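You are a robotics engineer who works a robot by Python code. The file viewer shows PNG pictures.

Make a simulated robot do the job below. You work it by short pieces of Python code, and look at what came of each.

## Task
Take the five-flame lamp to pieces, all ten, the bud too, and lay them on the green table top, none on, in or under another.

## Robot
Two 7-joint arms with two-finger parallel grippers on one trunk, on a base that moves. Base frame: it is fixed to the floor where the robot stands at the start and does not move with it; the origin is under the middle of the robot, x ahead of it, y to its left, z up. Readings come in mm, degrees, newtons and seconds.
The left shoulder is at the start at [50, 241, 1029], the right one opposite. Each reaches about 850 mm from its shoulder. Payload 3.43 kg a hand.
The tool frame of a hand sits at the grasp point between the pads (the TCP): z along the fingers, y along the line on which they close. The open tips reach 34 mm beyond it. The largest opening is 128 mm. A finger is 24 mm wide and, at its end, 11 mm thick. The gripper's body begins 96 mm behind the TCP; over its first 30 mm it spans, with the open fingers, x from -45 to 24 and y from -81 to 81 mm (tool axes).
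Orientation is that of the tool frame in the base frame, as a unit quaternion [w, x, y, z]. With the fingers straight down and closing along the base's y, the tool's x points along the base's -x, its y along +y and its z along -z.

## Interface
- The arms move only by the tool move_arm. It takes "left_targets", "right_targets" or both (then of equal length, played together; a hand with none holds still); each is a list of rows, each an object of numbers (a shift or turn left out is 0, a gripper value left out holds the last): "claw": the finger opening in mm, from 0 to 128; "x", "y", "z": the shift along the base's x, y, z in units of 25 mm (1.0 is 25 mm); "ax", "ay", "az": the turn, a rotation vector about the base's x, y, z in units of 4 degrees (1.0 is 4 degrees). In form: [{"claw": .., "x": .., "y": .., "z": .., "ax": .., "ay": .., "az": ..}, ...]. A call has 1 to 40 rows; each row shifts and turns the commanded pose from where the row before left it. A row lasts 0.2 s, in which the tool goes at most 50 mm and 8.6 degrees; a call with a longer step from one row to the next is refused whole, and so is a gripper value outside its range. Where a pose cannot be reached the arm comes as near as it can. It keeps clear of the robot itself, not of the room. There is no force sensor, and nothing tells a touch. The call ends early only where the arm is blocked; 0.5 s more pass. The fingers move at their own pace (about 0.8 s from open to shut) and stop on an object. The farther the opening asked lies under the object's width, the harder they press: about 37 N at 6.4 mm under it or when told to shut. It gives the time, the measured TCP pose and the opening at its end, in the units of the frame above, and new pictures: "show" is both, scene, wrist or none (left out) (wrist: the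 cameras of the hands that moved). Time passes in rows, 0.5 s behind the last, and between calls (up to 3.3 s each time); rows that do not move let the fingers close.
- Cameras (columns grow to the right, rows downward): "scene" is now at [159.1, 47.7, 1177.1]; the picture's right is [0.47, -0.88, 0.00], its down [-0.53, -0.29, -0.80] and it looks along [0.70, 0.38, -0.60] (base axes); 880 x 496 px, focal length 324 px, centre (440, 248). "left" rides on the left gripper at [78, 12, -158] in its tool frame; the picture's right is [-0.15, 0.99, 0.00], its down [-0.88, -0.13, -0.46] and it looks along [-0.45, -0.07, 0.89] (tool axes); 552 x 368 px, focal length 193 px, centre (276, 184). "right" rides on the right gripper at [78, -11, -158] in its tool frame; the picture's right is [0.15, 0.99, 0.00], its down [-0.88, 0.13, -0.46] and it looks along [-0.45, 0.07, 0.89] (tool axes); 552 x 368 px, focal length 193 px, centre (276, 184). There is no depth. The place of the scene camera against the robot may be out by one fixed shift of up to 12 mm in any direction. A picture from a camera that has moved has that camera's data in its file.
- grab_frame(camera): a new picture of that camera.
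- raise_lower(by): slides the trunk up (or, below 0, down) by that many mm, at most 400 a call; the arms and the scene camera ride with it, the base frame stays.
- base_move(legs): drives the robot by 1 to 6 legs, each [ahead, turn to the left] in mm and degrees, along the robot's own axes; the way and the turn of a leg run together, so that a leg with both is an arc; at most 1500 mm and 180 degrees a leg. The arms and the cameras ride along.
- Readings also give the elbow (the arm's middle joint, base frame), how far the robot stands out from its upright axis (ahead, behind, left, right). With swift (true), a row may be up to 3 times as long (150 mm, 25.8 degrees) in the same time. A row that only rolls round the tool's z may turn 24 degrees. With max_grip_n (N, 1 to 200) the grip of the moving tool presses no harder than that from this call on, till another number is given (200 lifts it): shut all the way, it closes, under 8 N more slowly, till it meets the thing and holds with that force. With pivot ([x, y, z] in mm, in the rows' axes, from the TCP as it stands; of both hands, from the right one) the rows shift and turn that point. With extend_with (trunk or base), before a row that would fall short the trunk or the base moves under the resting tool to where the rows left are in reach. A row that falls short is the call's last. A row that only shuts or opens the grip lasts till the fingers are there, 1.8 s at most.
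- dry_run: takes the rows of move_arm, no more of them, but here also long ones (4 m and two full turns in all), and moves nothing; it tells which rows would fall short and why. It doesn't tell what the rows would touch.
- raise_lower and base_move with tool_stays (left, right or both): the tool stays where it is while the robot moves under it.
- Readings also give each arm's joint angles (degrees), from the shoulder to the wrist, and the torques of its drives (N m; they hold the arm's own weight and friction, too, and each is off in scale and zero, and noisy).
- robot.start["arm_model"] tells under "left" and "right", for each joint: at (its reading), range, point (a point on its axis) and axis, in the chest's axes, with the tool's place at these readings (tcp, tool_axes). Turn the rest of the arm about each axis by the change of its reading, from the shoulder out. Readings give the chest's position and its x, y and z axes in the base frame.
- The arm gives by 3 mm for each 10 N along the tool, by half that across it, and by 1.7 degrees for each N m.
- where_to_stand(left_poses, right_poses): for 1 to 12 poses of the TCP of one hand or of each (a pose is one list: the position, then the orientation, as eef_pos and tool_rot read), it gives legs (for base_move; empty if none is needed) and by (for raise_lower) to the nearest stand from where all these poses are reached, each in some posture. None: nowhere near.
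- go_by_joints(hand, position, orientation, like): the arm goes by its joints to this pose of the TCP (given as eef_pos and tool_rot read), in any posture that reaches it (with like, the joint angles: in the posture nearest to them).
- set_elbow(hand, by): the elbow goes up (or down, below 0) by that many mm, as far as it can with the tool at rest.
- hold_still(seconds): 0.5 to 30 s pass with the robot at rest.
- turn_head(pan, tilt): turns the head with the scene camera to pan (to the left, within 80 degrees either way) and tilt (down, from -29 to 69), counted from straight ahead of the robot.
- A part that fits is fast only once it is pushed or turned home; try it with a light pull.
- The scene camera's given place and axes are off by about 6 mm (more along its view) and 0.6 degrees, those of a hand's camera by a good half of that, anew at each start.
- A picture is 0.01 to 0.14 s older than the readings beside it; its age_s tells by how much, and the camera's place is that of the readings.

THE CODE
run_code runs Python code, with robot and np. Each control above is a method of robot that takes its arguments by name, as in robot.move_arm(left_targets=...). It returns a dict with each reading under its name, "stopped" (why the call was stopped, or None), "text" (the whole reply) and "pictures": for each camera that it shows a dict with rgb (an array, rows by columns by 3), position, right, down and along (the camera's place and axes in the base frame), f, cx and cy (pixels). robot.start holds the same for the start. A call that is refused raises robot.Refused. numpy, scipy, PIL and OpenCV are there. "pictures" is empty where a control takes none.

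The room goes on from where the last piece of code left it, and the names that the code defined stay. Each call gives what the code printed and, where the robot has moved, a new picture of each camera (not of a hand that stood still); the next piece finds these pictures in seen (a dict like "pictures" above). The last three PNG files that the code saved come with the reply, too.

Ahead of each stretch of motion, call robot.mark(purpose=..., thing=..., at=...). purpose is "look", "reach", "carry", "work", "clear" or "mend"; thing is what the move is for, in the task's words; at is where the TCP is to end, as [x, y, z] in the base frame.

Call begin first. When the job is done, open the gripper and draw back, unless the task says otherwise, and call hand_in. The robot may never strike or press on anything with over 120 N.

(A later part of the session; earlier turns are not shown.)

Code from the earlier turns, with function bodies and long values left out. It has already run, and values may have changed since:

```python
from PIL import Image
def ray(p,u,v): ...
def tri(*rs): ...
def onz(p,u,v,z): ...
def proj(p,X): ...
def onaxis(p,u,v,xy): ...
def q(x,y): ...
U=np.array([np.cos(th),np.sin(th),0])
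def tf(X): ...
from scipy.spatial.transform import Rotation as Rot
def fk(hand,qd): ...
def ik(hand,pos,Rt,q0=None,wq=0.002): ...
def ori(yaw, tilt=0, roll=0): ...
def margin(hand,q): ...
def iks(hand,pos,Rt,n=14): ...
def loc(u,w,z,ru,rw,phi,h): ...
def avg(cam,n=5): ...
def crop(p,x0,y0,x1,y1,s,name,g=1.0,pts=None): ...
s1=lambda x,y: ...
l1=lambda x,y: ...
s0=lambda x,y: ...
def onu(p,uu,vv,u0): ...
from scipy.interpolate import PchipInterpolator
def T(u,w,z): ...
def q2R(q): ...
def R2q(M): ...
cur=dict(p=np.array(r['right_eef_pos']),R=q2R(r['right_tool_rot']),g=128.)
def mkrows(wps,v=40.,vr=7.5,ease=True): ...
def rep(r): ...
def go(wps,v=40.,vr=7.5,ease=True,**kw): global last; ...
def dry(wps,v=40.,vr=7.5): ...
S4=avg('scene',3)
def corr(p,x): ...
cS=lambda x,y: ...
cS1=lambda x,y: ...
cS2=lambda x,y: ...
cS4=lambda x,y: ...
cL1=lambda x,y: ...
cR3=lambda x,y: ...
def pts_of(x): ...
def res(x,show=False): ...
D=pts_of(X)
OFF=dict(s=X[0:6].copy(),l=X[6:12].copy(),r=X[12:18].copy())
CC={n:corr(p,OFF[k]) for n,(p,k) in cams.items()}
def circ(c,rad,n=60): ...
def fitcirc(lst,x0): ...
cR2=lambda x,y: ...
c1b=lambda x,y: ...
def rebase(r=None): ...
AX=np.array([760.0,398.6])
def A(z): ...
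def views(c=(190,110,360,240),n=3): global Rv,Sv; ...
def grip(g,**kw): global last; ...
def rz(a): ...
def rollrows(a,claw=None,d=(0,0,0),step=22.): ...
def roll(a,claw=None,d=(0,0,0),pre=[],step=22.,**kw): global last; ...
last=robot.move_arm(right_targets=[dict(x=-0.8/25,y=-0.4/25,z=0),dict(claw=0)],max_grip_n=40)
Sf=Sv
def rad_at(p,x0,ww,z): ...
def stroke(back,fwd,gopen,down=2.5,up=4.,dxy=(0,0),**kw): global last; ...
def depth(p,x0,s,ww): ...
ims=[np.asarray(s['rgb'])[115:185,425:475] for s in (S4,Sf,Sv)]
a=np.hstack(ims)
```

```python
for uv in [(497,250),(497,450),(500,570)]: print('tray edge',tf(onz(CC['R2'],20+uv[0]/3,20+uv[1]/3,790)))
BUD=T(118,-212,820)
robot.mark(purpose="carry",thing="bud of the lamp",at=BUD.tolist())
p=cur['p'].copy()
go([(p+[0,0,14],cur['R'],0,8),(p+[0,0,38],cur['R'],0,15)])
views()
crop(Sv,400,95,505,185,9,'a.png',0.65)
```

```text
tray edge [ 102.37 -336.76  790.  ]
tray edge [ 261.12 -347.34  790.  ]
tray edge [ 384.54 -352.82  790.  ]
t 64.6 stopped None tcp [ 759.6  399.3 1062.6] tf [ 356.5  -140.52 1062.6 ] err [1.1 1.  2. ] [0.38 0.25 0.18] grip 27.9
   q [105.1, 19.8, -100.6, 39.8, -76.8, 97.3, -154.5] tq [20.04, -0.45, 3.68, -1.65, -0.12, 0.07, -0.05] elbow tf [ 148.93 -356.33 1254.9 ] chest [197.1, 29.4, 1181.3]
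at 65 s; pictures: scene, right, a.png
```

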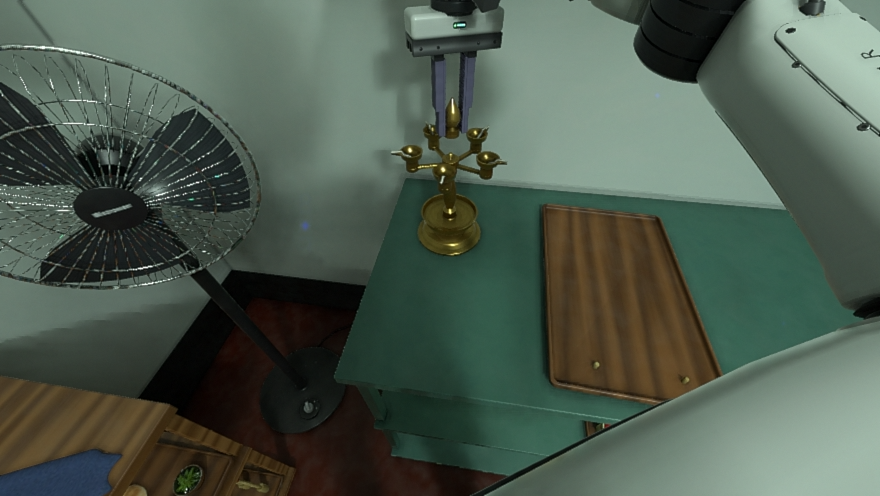

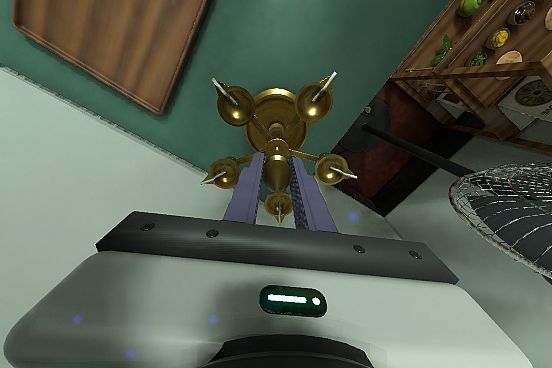

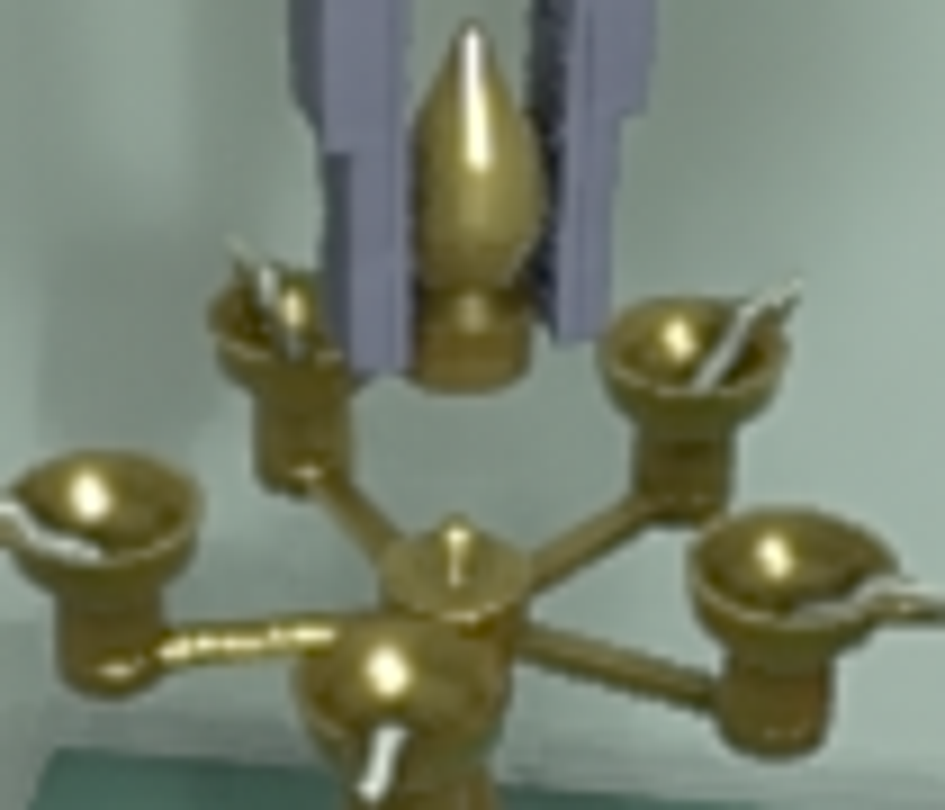

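```python
tcp=np.array(last['right_eef_pos'])
toc=(Sv['position']-tcp)[:2];toc/=np.linalg.norm(toc)
print('bud bottom',onaxis(Sv,400+470/9,95+393/9,tcp[:2]+12.5*toc)[0]-tcp,'tip',onaxis(Sv,400+473/9,95+19/9,tcp[:2])[0]-tcp)
print('hub top',onaxis(Sv,400+456/9,95+575/9,AX)[0],'stud top',onaxis(Sv,400+456/9,95+522/9,AX)[0])
off=np.array([.7,.5,0])
go([(T(240,-165,1050),ori(38),0),(T(140,-204,925),ori(26),0),(T(118,-212,862)-off,ori(24),0,30),(T(118,-212,830)-off,ori(24),0,16)])
views()
u,v=proj(Sv,last['right_eef_pos']).astype(int)
crop(Sv,u-50,v-45,u+50,v+45,9,'a.png',0.65,proj(Sv,circ([*last['right_eef_pos'][:2],776.5],13,24)))
crop(Rv,216,110,336,230,7,'b.png',0.7,proj(Rv,circ([*last['right_eef_pos'][:2],776.5],13,24)))
```

```text
bud bottom [ -9.3   -8.85 -41.62] tip [ 0.87 -1.49 23.68]
hub top [760.12 398.4  972.73] stud top [759.99 398.62 985.13]
t 67.5 stopped None tcp [571.7 232.9 832.1] tf [ 116.25 -213.18  832.1 ] err [-0.39 -1.3   2.1 ] [ 0.38 -0.15  0.13] grip 27.9
   q [96.4, 44.0, -119.1, 116.9, -97.8, 65.8, -75.9] tq [13.31, 0.41, 5.27, 0.27, -0.11, -0.08, 0.02] elbow tf [ 159.39 -482.44 1195.2 ] chest [197.2, 30.6, 1176.3]
at 68 s; pictures: scene, right, a.png, b.png
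```

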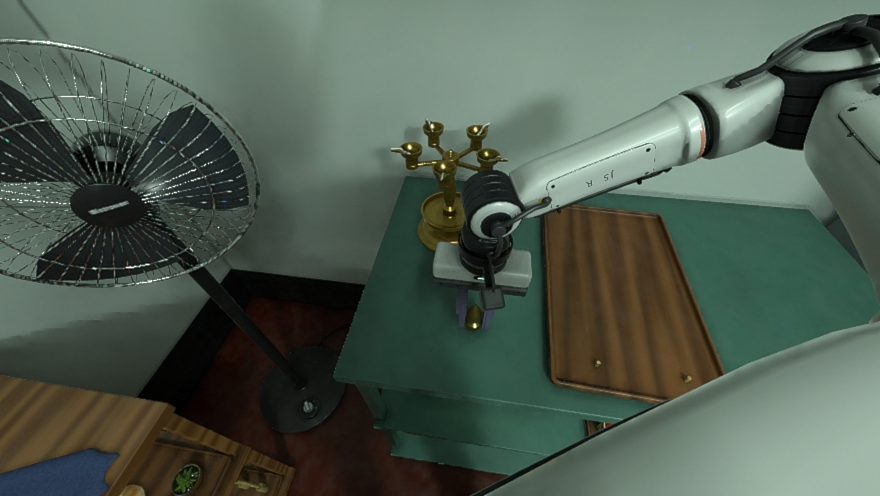

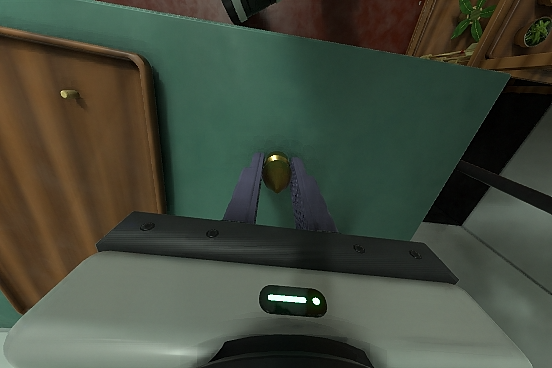

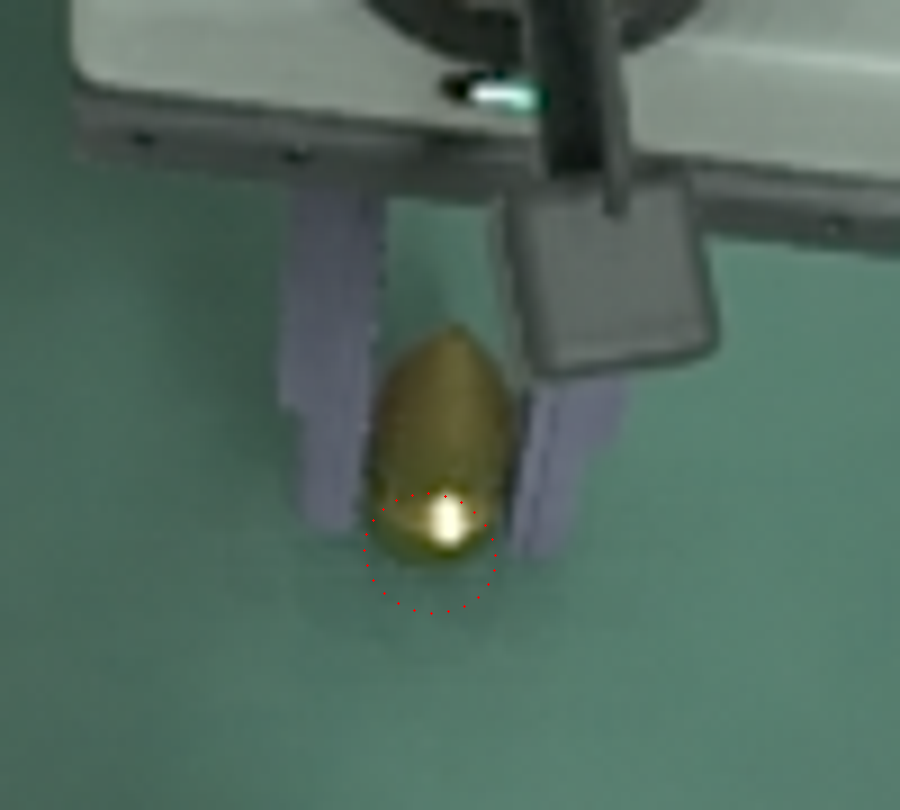

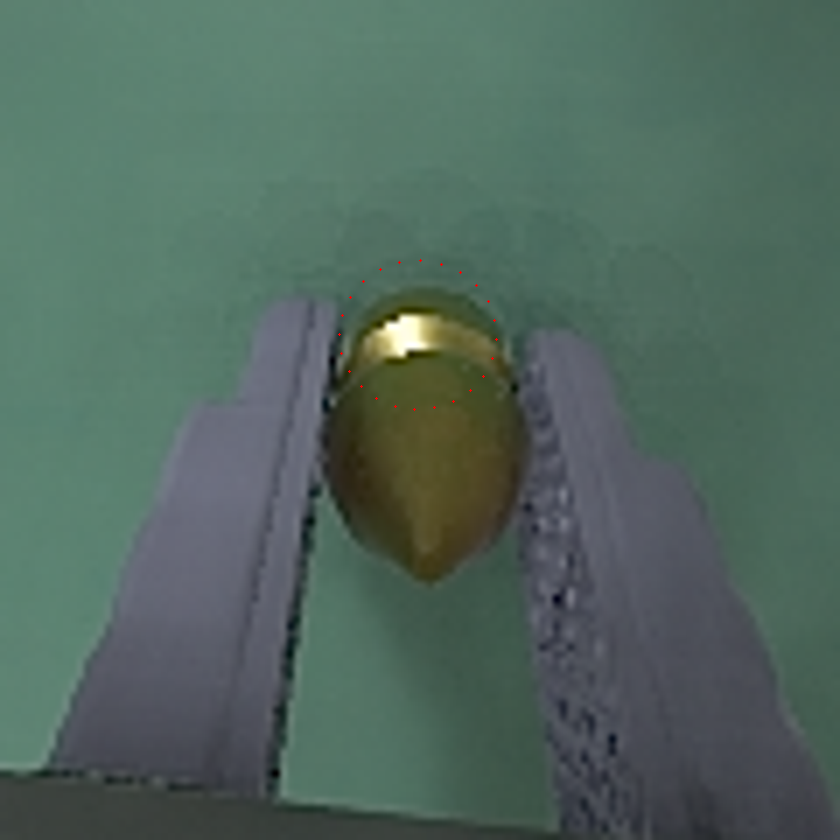

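```python
Rg_=Rv
crop(Rv,485,55,535,105,12,'a.png',0.7,proj(Rv,[[*D['corner'][:2],z] for z in (772,776.5,781)]))
go([(cur['p']+[0,0,-14.5],cur['R'],0,6)])
```

```text
t 68.6 stopped None tcp [572.3 234.8 820.2] tf [ 117.59 -211.71  820.2 ] err [0.21 0.6  4.7 ] [ 0.32 -0.4   0.13] grip 27.9
   q [94.8, 43.4, -119.6, 115.9, -99.2, 64.8, -75.7] tq [11.15, 0.18, 3.97, -0.45, -0.12, -0.21, -0.01] elbow tf [ 160.46 -476.99 1186.6 ] chest [196.7, 30.2, 1176.4]
at 69 s; pictures: scene, right, a.png
```

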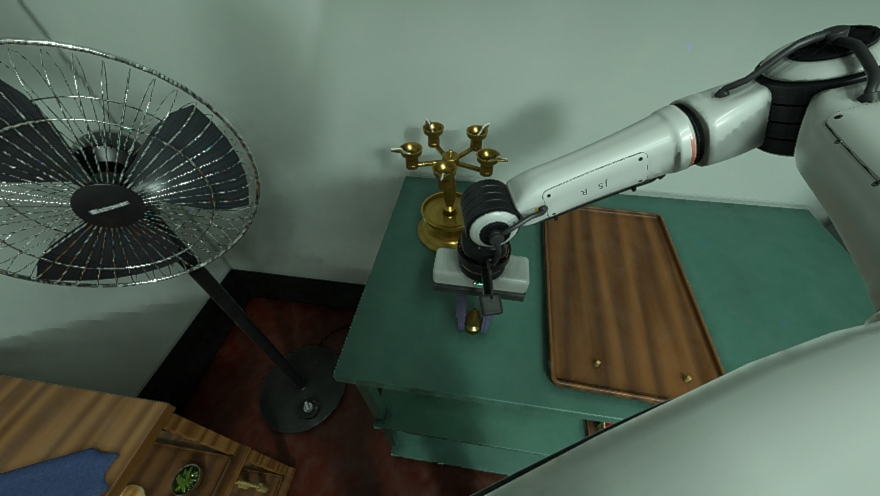

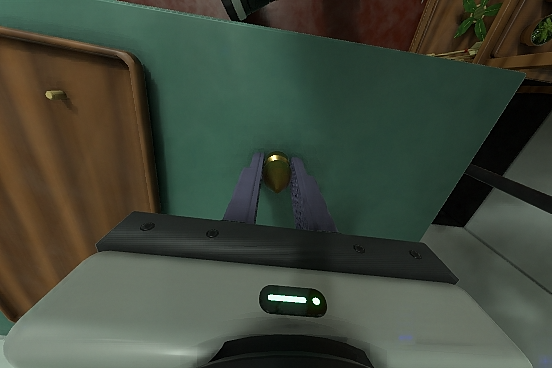

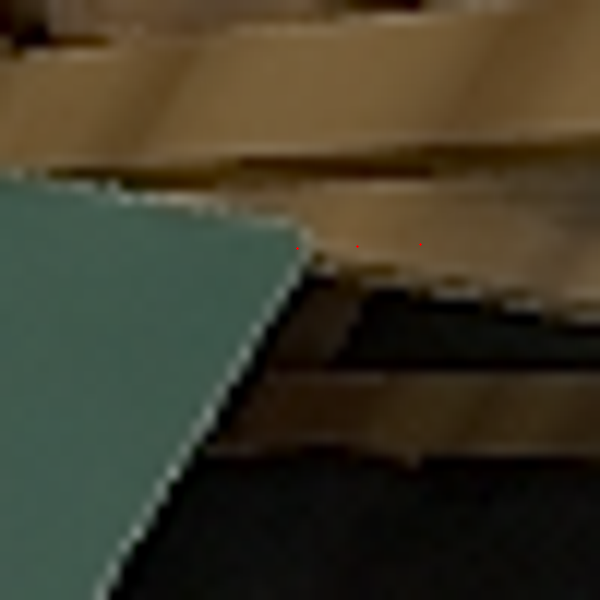

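```python
robot.mark(purpose="clear",thing="bud of the lamp",at=T(118,-212,890).tolist())
grip(46)
rebase()
C=[D['c%d'%k].copy() for k in range(5)]
def cz(k,z): return np.array([C[k][0],C[k][1],z])
robot.mark(purpose="reach",thing="front cup of the lamp",at=cz(0,1010).tolist())
go([(T(118,-212,885),ori(24),50,25),(T(175,-185,1005),ori(23),54),(cz(0,1054)-12*U,ori(23),54),(cz(0,1010),ori(23),54,18)])
def cupviews(k):
    views()
    cp=np.vstack([circ(C[j],20,30) for j in range(5)])
    crop(Rv,196,100,356,240,6,'a.png',0.7,proj(Rv,cp))
    crop(Sv,385,105,515,200,8,'b.png',0.65,proj(Sv,cp))
cupviews(0)
```

```text
t 69.4 stopped None tcp [571.8 234.9 817.7] tf [ 117.18 -211.41  817.7 ] err [-0.29  0.7   2.2 ] [ 0.32 -0.4   0.13] grip 46.3
   q [94.6, 43.3, -119.7, 115.7, -99.4, 64.7, -75.6] tq [12.18, 0.79, 4.56, 0.32, -0.13, -0.09, 0.11] elbow tf [ 161.09 -477.06 1185.  ] chest [197.0, 30.5, 1176.2]
t 72.4 stopped None tcp [ 693.9  370.5 1009.9] tf [ 284.77 -139.24 1009.9 ] err [-0.06  0.05 -0.1 ] [-0.18  0.31  0.32] grip 53.2
   q [106.0, 30.0, -105.8, 70.4, -74.1, 87.9, -110.5] tq [16.2, -0.09, 4.48, -1.7, -0.14, -0.13, -0.06] elbow tf [ 156.59 -407.63 1255.1 ] chest [197.0, 29.5, 1181.7]
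at 72 s; pictures: scene, right, a.png, b.png
```

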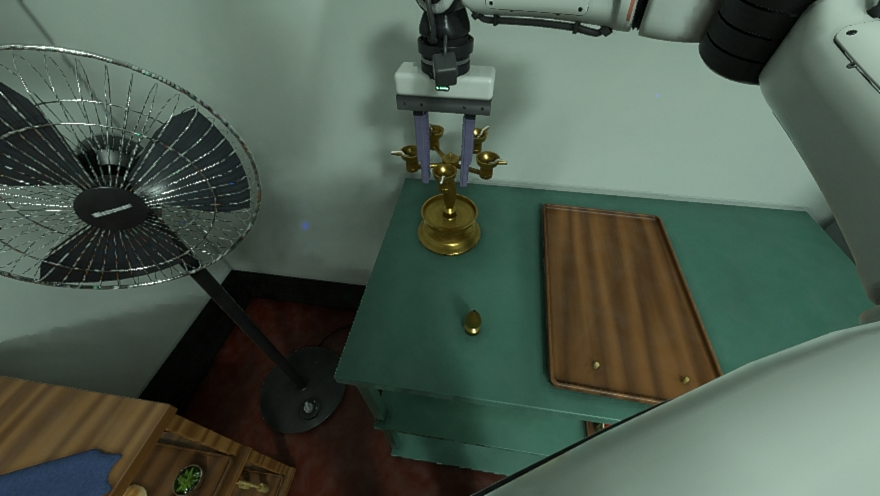

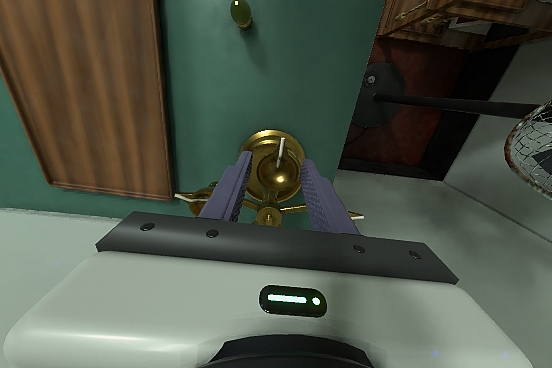

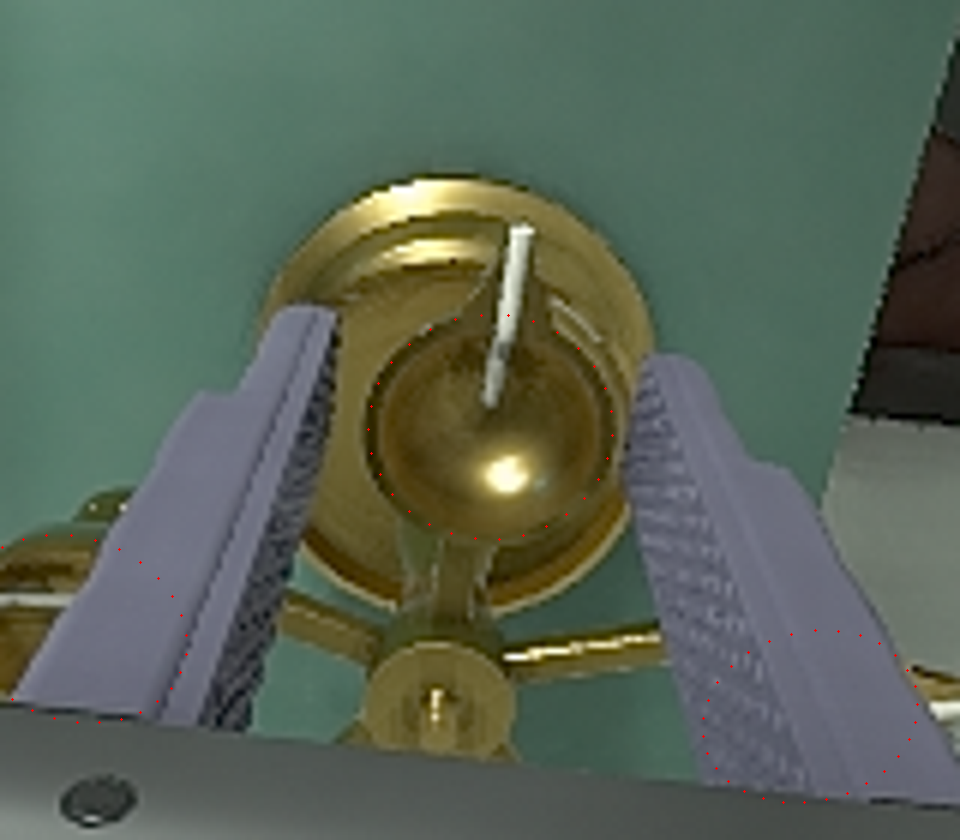

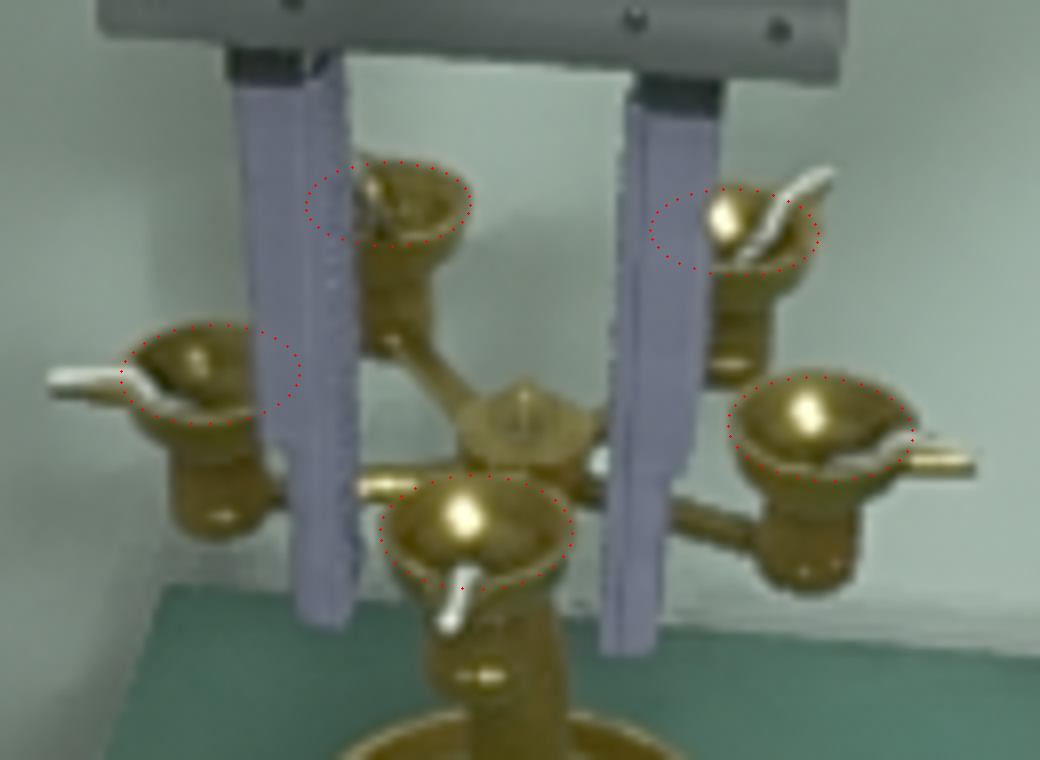

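```python
robot.mark(purpose="work",thing="front cup of the lamp",at=cz(0,1016).tolist())
grip(0,max_grip_n=20)
go([(cur['p']+[0,0,6],cur['R'],0,4)])
cupviews(0)
```

```text
t 73.8 stopped None tcp [ 694.5  369.8 1010.7] tf [ 285.02 -140.12 1010.7 ] err [ 0.54 -0.65  0.7 ] [ 0.04  0.36 -0.04] grip 41.0
   q [106.1, 30.4, -105.6, 70.7, -74.1, 87.7, -110.3] tq [16.24, 0.57, 5.0, -1.2, -0.02, -0.09, 0.04] elbow tf [ 157.78 -412.47 1251.5 ] chest [196.9, 29.6, 1181.7]
t 74.6 stopped None tcp [ 693.8  370.9 1015. ] tf [ 284.85 -138.83 1015.  ] err [-0.16  0.45 -1.  ] [ 0.16  0.38 -0.04] grip 41.0
   q [106.4, 30.3, -105.4, 70.4, -73.9, 88.2, -110.4] tq [17.35, 0.26, 5.34, -1.54, 0.0, 0.05, -0.05] elbow tf [ 155.08 -413.54 1256.4 ] chest [197.0, 29.7, 1181.7]
at 75 s; pictures: scene, right, a.png, b.png
```

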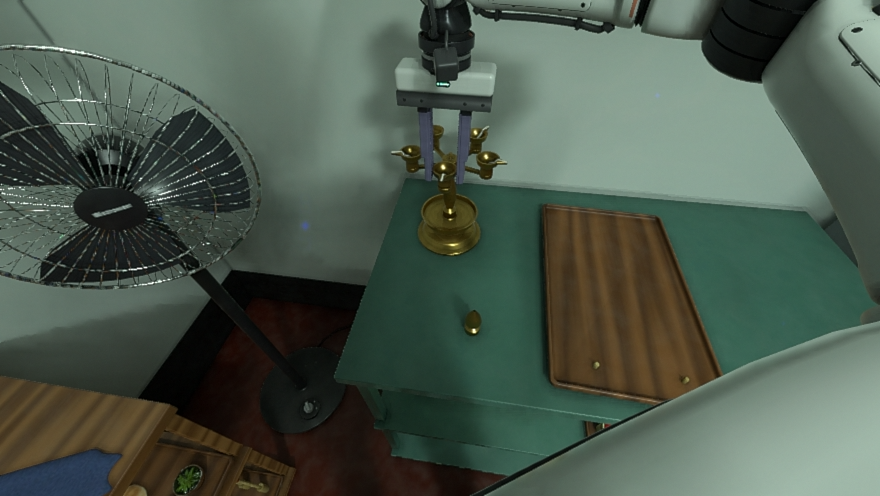

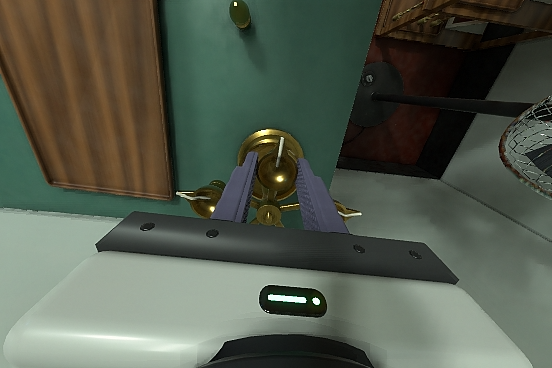

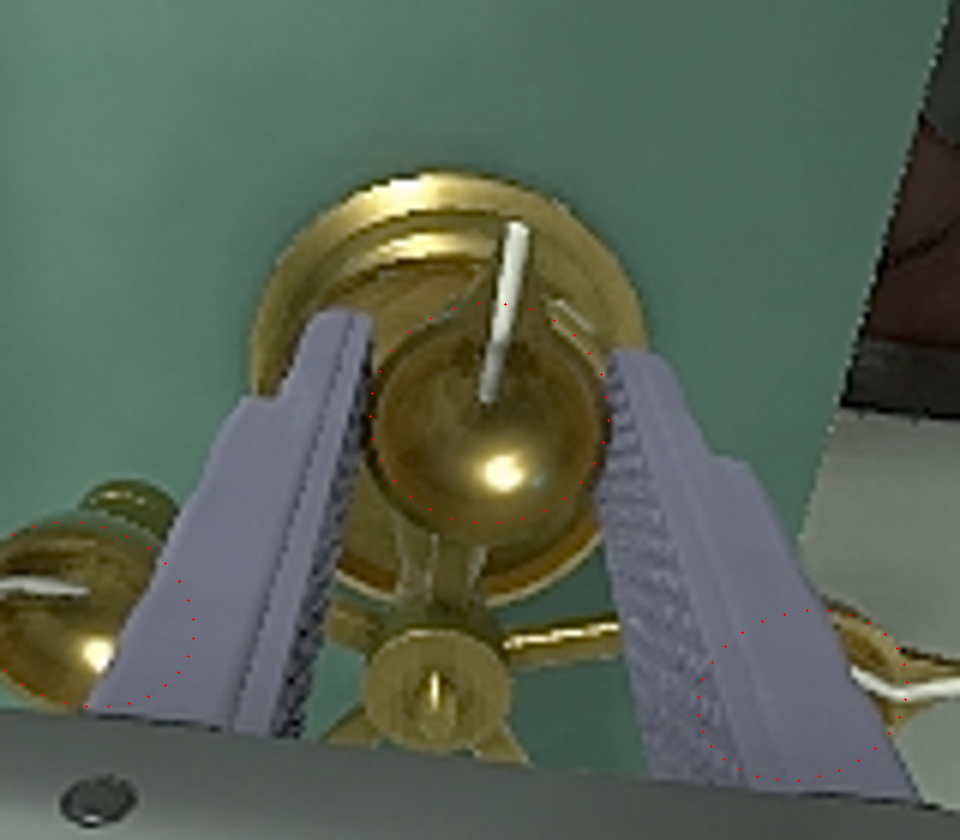

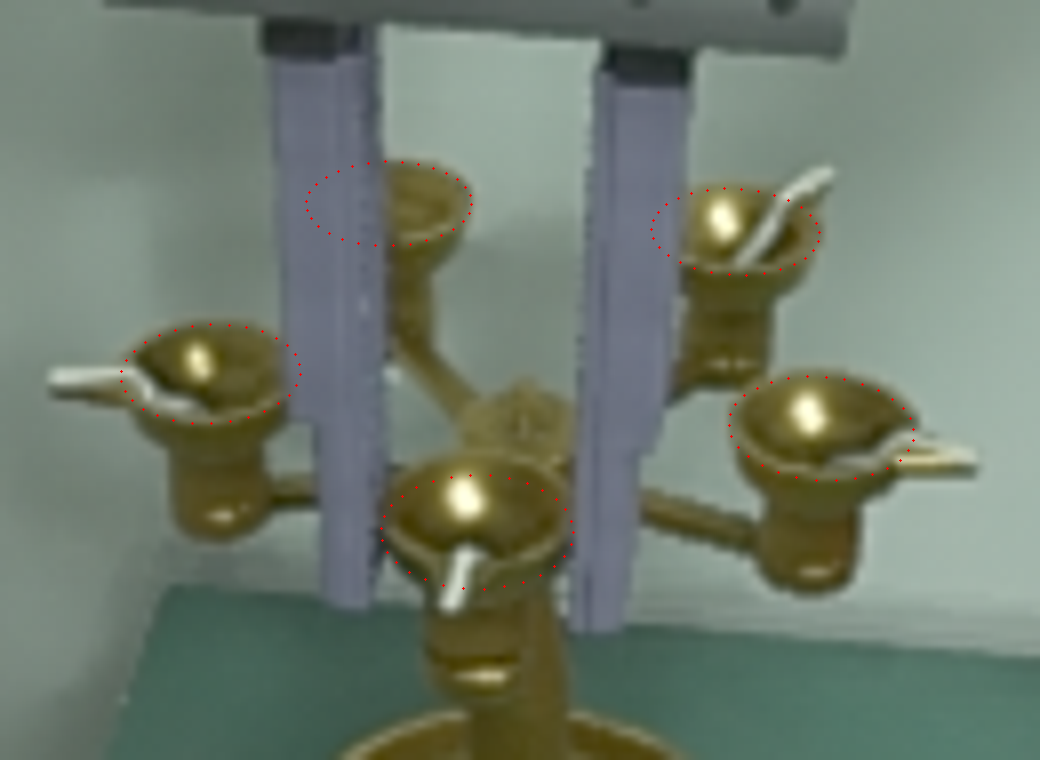

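```python
robot.mark(purpose="carry",thing="front cup of the lamp",at=T(52,-265,826).tolist())
go([(cur['p']+[0,0,28],cur['R'],0,11)])
views()
crop(Sv,400,110,490,200,10,'a.png',0.6)
```

```text
t 75.7 stopped None tcp [ 693.   369.9 1045.4] tf [ 283.7 -139.4 1045.4] err [-0.96 -0.55  1.4 ] [ 0.16  0.38 -0.04] grip 41.0
   q [108.7, 29.7, -104.1, 68.8, -72.8, 91.5, -111.1] tq [17.21, -0.43, 4.91, -1.92, -0.02, 0.09, -0.06] elbow tf [ 150.91 -410.41 1266.6 ] chest [197.0, 29.6, 1181.7]
at 76 s; pictures: scene, right, a.png
```

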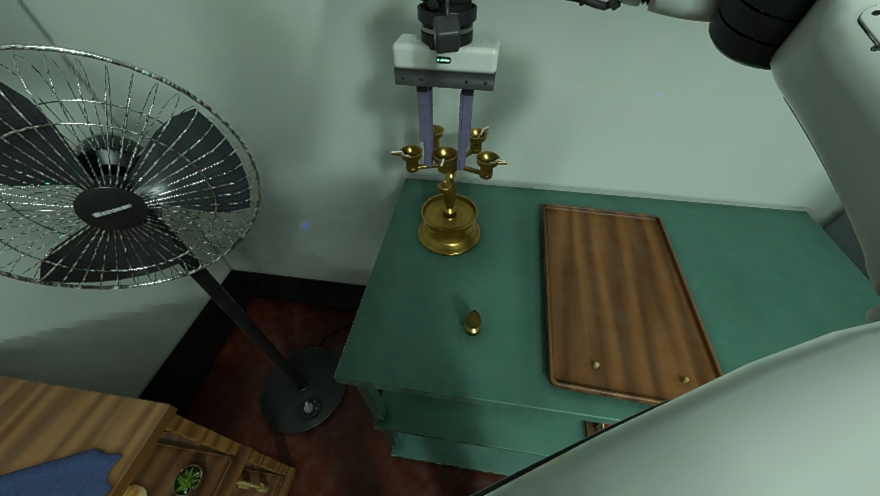

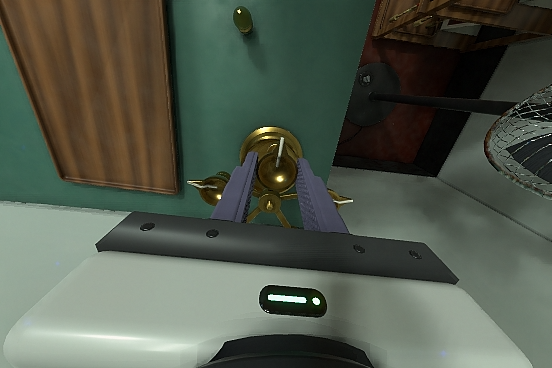

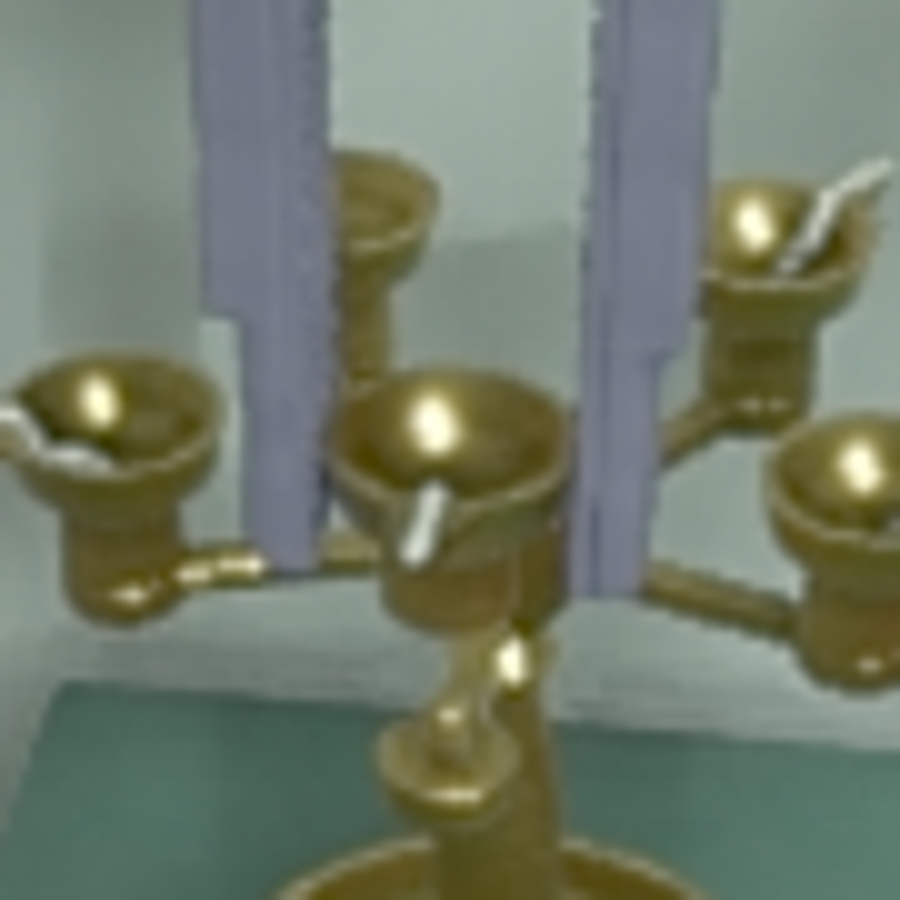

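```python
tcp=np.array(last['right_eef_pos'])
toc=(Sv['position']-tcp)[:2];toc/=np.linalg.norm(toc)
b=onaxis(Sv,400+448/10,110+632/10,tcp[:2]+11*toc)[0]-tcp
print('cup bottom',b,'seat top',onaxis(Sv,400+448/10,110+758/10,C[0][:2])[0],'pin top',onaxis(Sv,400+450/10,110+703/10,C[0][:2])[0],'seat bottom',onaxis(Sv,400+450/10,110+827/10,C[0][:2]+10*toc)[0])
ZT=778.5
zp=ZT-b[2];print(zp)
go([(T(190,-180,1025),ori(23),0),(T(70,-255,920),ori(23),0),(T(52,-265,zp+28),ori(23),0,28),(T(52,-265,zp+5),ori(23),0,14),(T(52,-265,zp-2.5),ori(23),0,5)])
```

```text
cup bottom [ -9.17  -6.09 -45.53] seat top [694.23 370.01 965.14] pin top [694.37 369.79 976.77] seat bottom [685.96 364.38 958.07]
824.025575006247
t 78.8 stopped None tcp [534.8 159.1 823. ] tf [  51.89 -264.81  823.  ] err [-0.18  0.13  1.47] [0.04 0.36 0.07] grip 41.0
   q [94.8, 51.3, -123.6, 132.8, -108.8, 66.0, -64.0] tq [8.86, -0.08, 3.43, 0.63, -0.03, -0.21, 0.05] elbow tf [ 148.51 -520.92 1185.1 ] chest [196.8, 29.7, 1179.3]
at 79 s; pictures: scene, right
```

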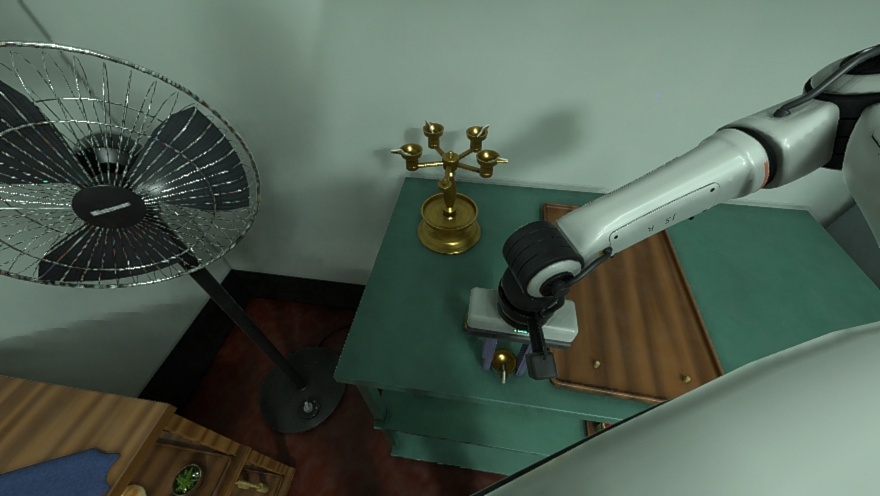

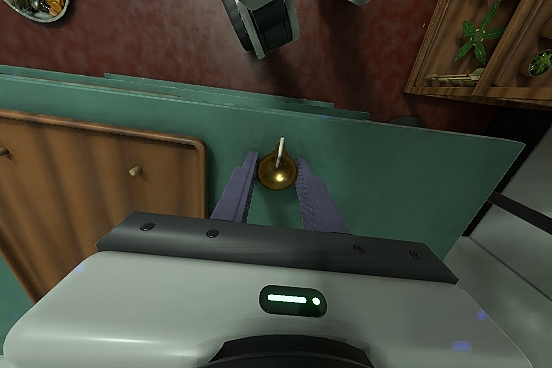

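```python
def mkrows(wps,v=40.,vr=7.5,ease=True):
    ps=[cur['p']]+[np.array(w[0],float) for w in wps];Rs=[cur['R']]+[w[1] for w in wps];gs=[cur['g']]+[w[2] for w in wps]
    rv=[np.zeros(3)]+[Rot.from_matrix(M@Rs[0].T).as_rotvec() for M in Rs[1:]]
    s=[0]
    for i in range(1,len(ps)):
        vi=wps[i-1][3] if len(wps[i-1])>3 else v
        s.append(s[-1]+max(np.linalg.norm(ps[i]-ps[i-1])/vi,np.degrees(Rot.from_matrix(Rs[i]@Rs[i-1].T).magnitude())/vr,0.3))
    s=np.array(s);f=PchipInterpolator(s,np.c_[np.array(ps),np.array(rv),gs])
    n=int(np.ceil(s[-1]))+(1 if ease else 0)
    while True:
        wts=np.ones(n)
        if ease and n>2: wts[0]=wts[-1]=0.5
        t=np.r_[0,np.cumsum(wts)]/wts.sum()*s[-1];Y=f(np.minimum(t,s[-1]))
        rows=[];ok=True
        for a,b in zip(Y[:-1],Y[1:]):
            d=b[:3]-a[:3];dr=np.degrees((Rot.from_rotvec(b[3:6])*Rot.from_rotvec(a[3:6]).inv()).as_rotvec())
            lim=22 if (vr>8.5 and np.linalg.norm(dr[:2])<1e-3) else 8.4
            if np.linalg.norm(d)>49 or np.linalg.norm(dr)>lim: ok=False
            rows.append(dict(x=d[0]/25,y=d[1]/25,z=d[2]/25,ax=dr[0]/4,ay=dr[1]/4,az=dr[2]/4,claw=float(np.clip(b[6],0,128))))
        if ok: break
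        n+=1
    return [{k:float(x) for k,x in r_.items()} for r_ in rows],(ps[-1],Rs[-1],gs[-1])
def release(g,dz=-1.0):
    global last
    last=robot.move_arm(right_targets=[dict(z=dz/25),dict(claw=float(g))]);cur['p']=cur['p']+[0,0,dz];cur['g']=g;rep(last)
robot.mark(purpose="clear",thing="front cup of the lamp",at=T(52,-265,885).tolist())
release(53)
robot.mark(purpose="reach",thing="right cup of the lamp",at=cz(1,1010).tolist())
go([(T(52,-265,870),ori(23),54,22),(T(95,-258,935),ori(5),54),(T(215,-232,1035),ori(-45),54),(cz(1,1052)-8*U,ori(-75),54),(cz(1,1010),ori(-75),54,18)],vr=14)
cupviews(1)
```

```text
t 79.7 stopped None tcp [534.7 158.9 819.4] tf [  51.72 -264.95  819.4 ] err [-0.28 -0.07 -1.13] [0.04 0.36 0.18] grip 52.8
   q [94.4, 51.2, -123.7, 132.6, -109.2, 65.8, -63.9] tq [10.28, 0.8, 3.74, 0.97, -0.11, -0.03, 0.02] elbow tf [ 149.27 -519.51 1182.5 ] chest [196.7, 29.6, 1179.4]
Traceback (most recent call last):
  File "code42", line 30, in <module>
    go([(T(52,-265,870),ori(23),54,22),(T(95,-258,935),ori(5),54),(T(215,-232,1035),ori(-45),54),(cz(1,1052)-8*U,ori(-75),54),(cz(1,1010),ori(-75),54,18)],vr=14)
    ~~^^^^^^^^^^^^^^^^^^^^^^^^^^^^^^^^^^^^^^^^^^^^^^^^^^^^^^^^^^^^^^^^^^^^^^^^^^^^^^^^^^^^^^^^^^^^^^^^^^^^^^^^^^^^^^^^^^^^^^^^^^^^^^^^^^^^^^^^^^^^^^^^^^^^^^^^^^^
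  File "code14", line 36, in go
    last=robot.move_arm(right_targets=rows,**kw)
Refused: row 5 steps farther than a row can; nothing moved
at 80 s; pictures: scene, right
```

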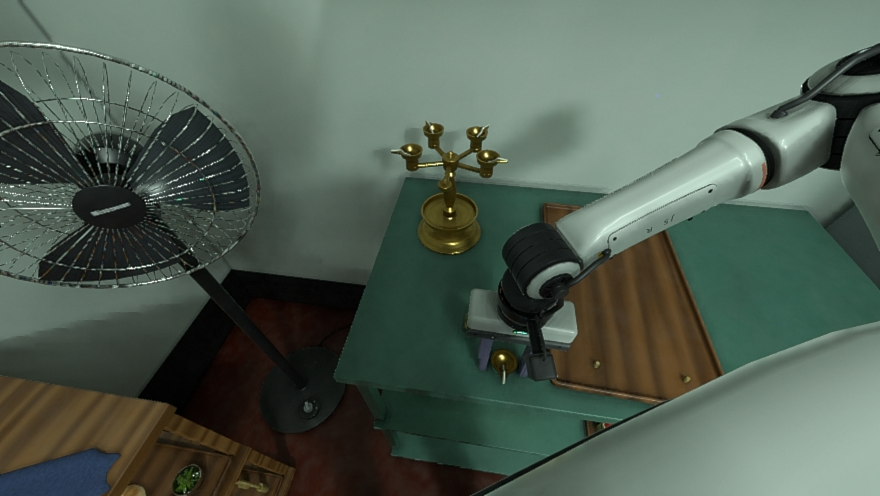

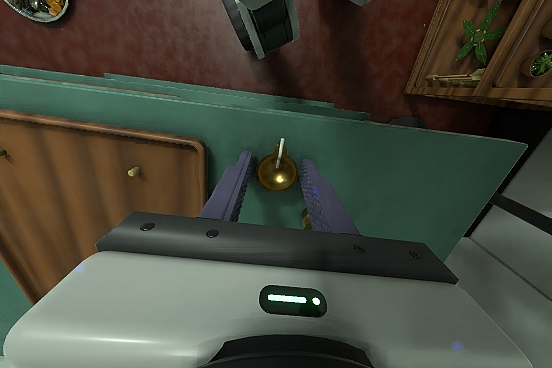

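```python
go([(T(52,-265,870),ori(23),54,22),(T(95,-258,935),ori(3),54),(T(215,-232,1035),ori(-38),54),(cz(1,1052)-8*U,ori(-72),54),(cz(1,1010),ori(-72),54,18)],vr=8)
cupviews(1)
```

```text
t 84.6 stopped None tcp [ 766.6  326.9 1010.2] tf [ 332.6  -209.23 1010.2 ] err [ 0.62 -0.37  0.2 ] [ 0.35 -0.11 -0.02] grip 52.8
   q [109.1, 37.5, -111.6, 68.3, -72.4, 86.5, -25.9] tq [15.95, -1.31, 5.17, -1.95, -0.06, 0.03, -0.02] elbow tf [ 153.27 -452.66 1255.5 ] chest [196.0, 30.4, 1179.3]
at 85 s; pictures: scene, right, a.png, b.png
```

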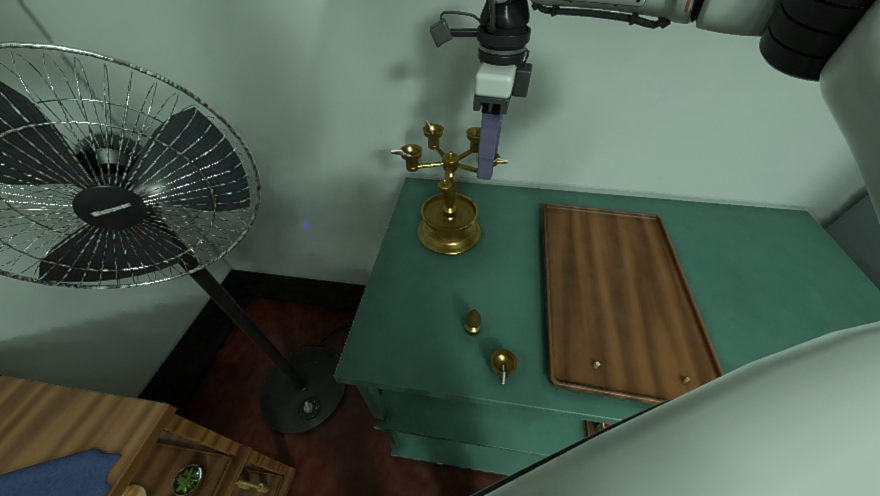

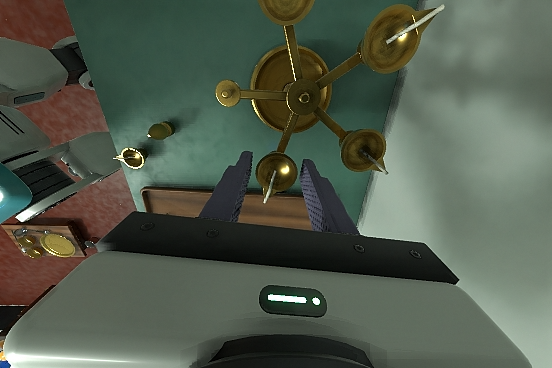

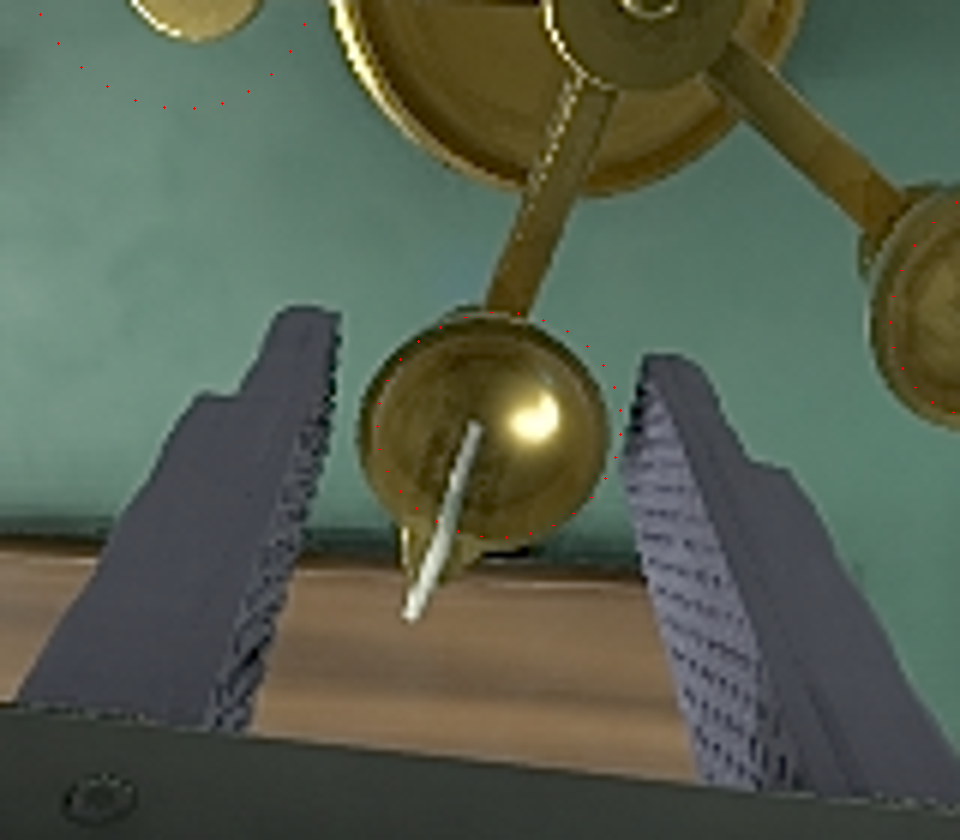

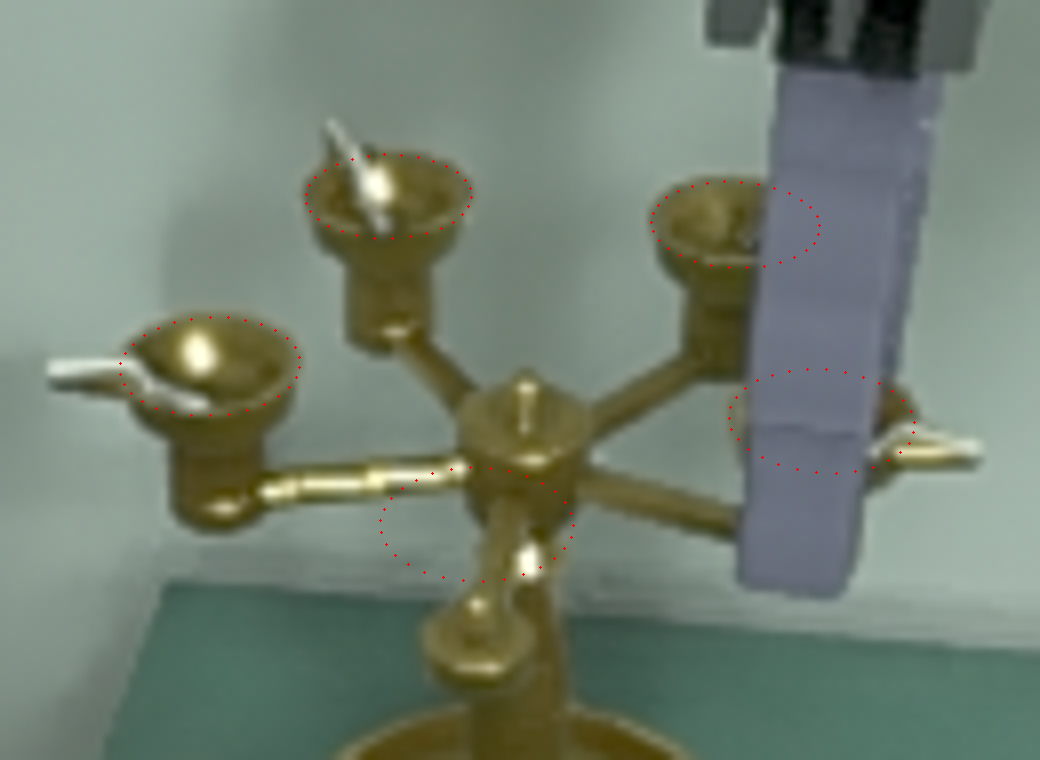

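```python
def pick(k,name,dest,lift=28):
    global zg
    robot.mark(purpose="carry",thing=name,at=dest.tolist())
    grip(0,max_grip_n=20);zg=last['right_eef_pos'][2]
    go([(cur['p']+[0,0,8],cur['R'],0,6),(cur['p']+[0,0,lift],cur['R'],0,14)])
    views(n=2)
    crop(Sv,385,95,515,200,7,'b.png',0.65)
pick(1,"right cup of the lamp",T(125,-282,823))
```

```text
t 85.8 stopped None tcp [ 765.7  327.5 1009.5] tf [ 332.03 -208.3  1009.5 ] err [-0.28  0.23 -0.5 ] [ 0.35 -0.11 -0.02] grip 39.8
   q [109.1, 37.4, -111.6, 68.2, -72.4, 86.5, -25.8] tq [16.57, -0.81, 4.45, -1.77, -0.02, -0.05, 0.02] elbow tf [ 153.43 -452.07 1257.  ] chest [196.0, 30.4, 1179.2]
t 87.7 stopped None tcp [ 766.1  327.2 1038.1] tf [ 332.27 -208.74 1038.1 ] err [ 0.12 -0.07  0.1 ] [ 0.35 -0.11 -0.18] grip 18.7
   q [111.2, 36.9, -110.5, 66.8, -71.6, 89.6, -26.5] tq [15.99, -0.48, 4.51, -1.59, -0.12, -0.09, 0.07] elbow tf [ 150.47 -451.81 1265.5 ] chest [196.0, 30.4, 1179.2]
at 88 s; pictures: scene, right, b.png
```

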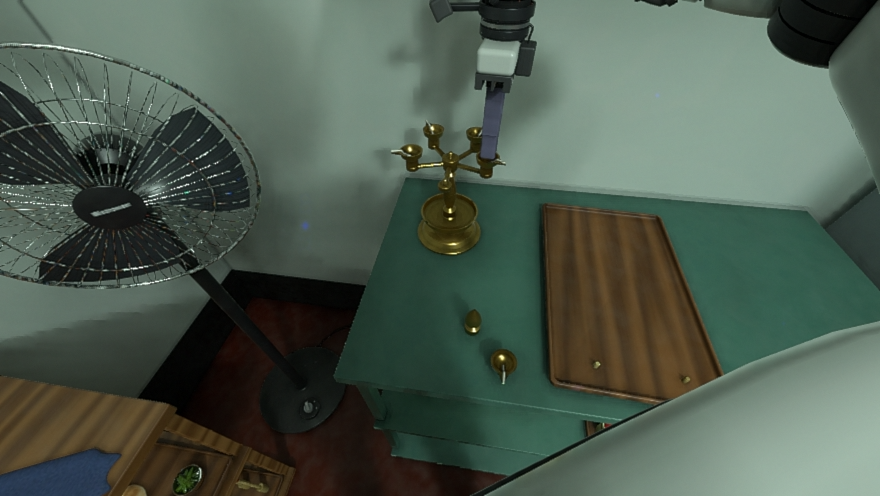

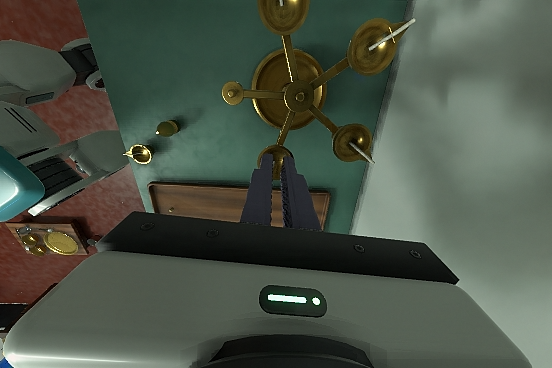

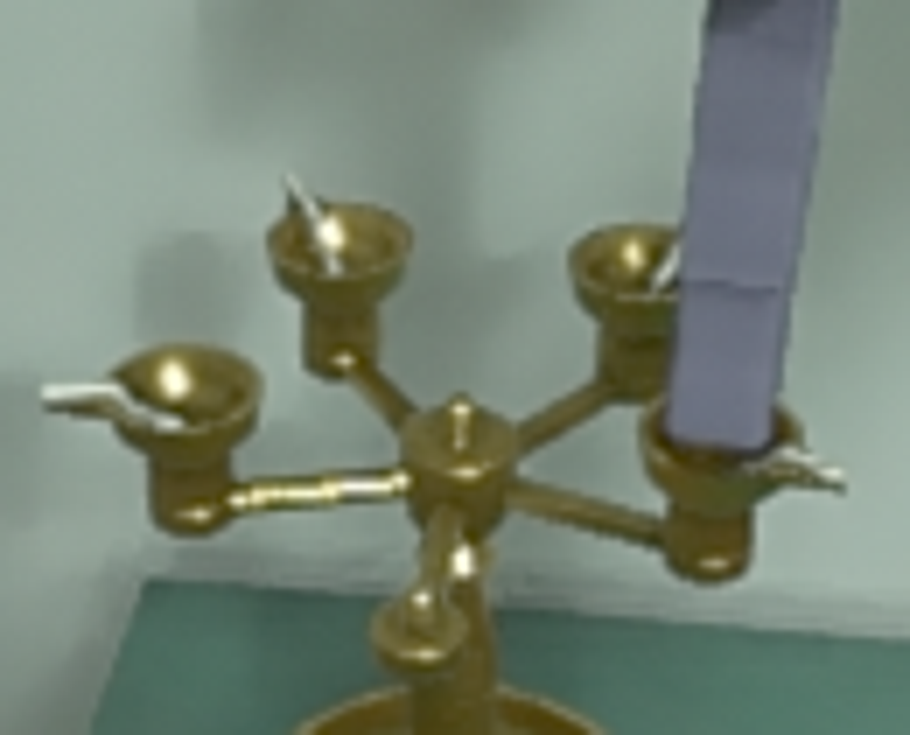

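```python
views(n=5)
cp=np.vstack([circ(C[j],20,30) for j in range(1,5)]+[circ(cz(j,965),11,20) for j in range(5)])
crop(Sv,420,115,515,200,11,'a.png',0.6,proj(Sv,cp))
crop(Rv,200,0,430,200,5,'b.png',0.6,proj(Rv,cp))
Lv=corr(avg('left',4),OFF['l'])
u,v=proj(Lv,A(980)).astype(int);print(u,v)
crop(Lv,u-45,v-40,u+45,v+40,11,'c.png',0.6)
```

```text
100 224
at 88 s; pictures: a.png, b.png, c.png
```

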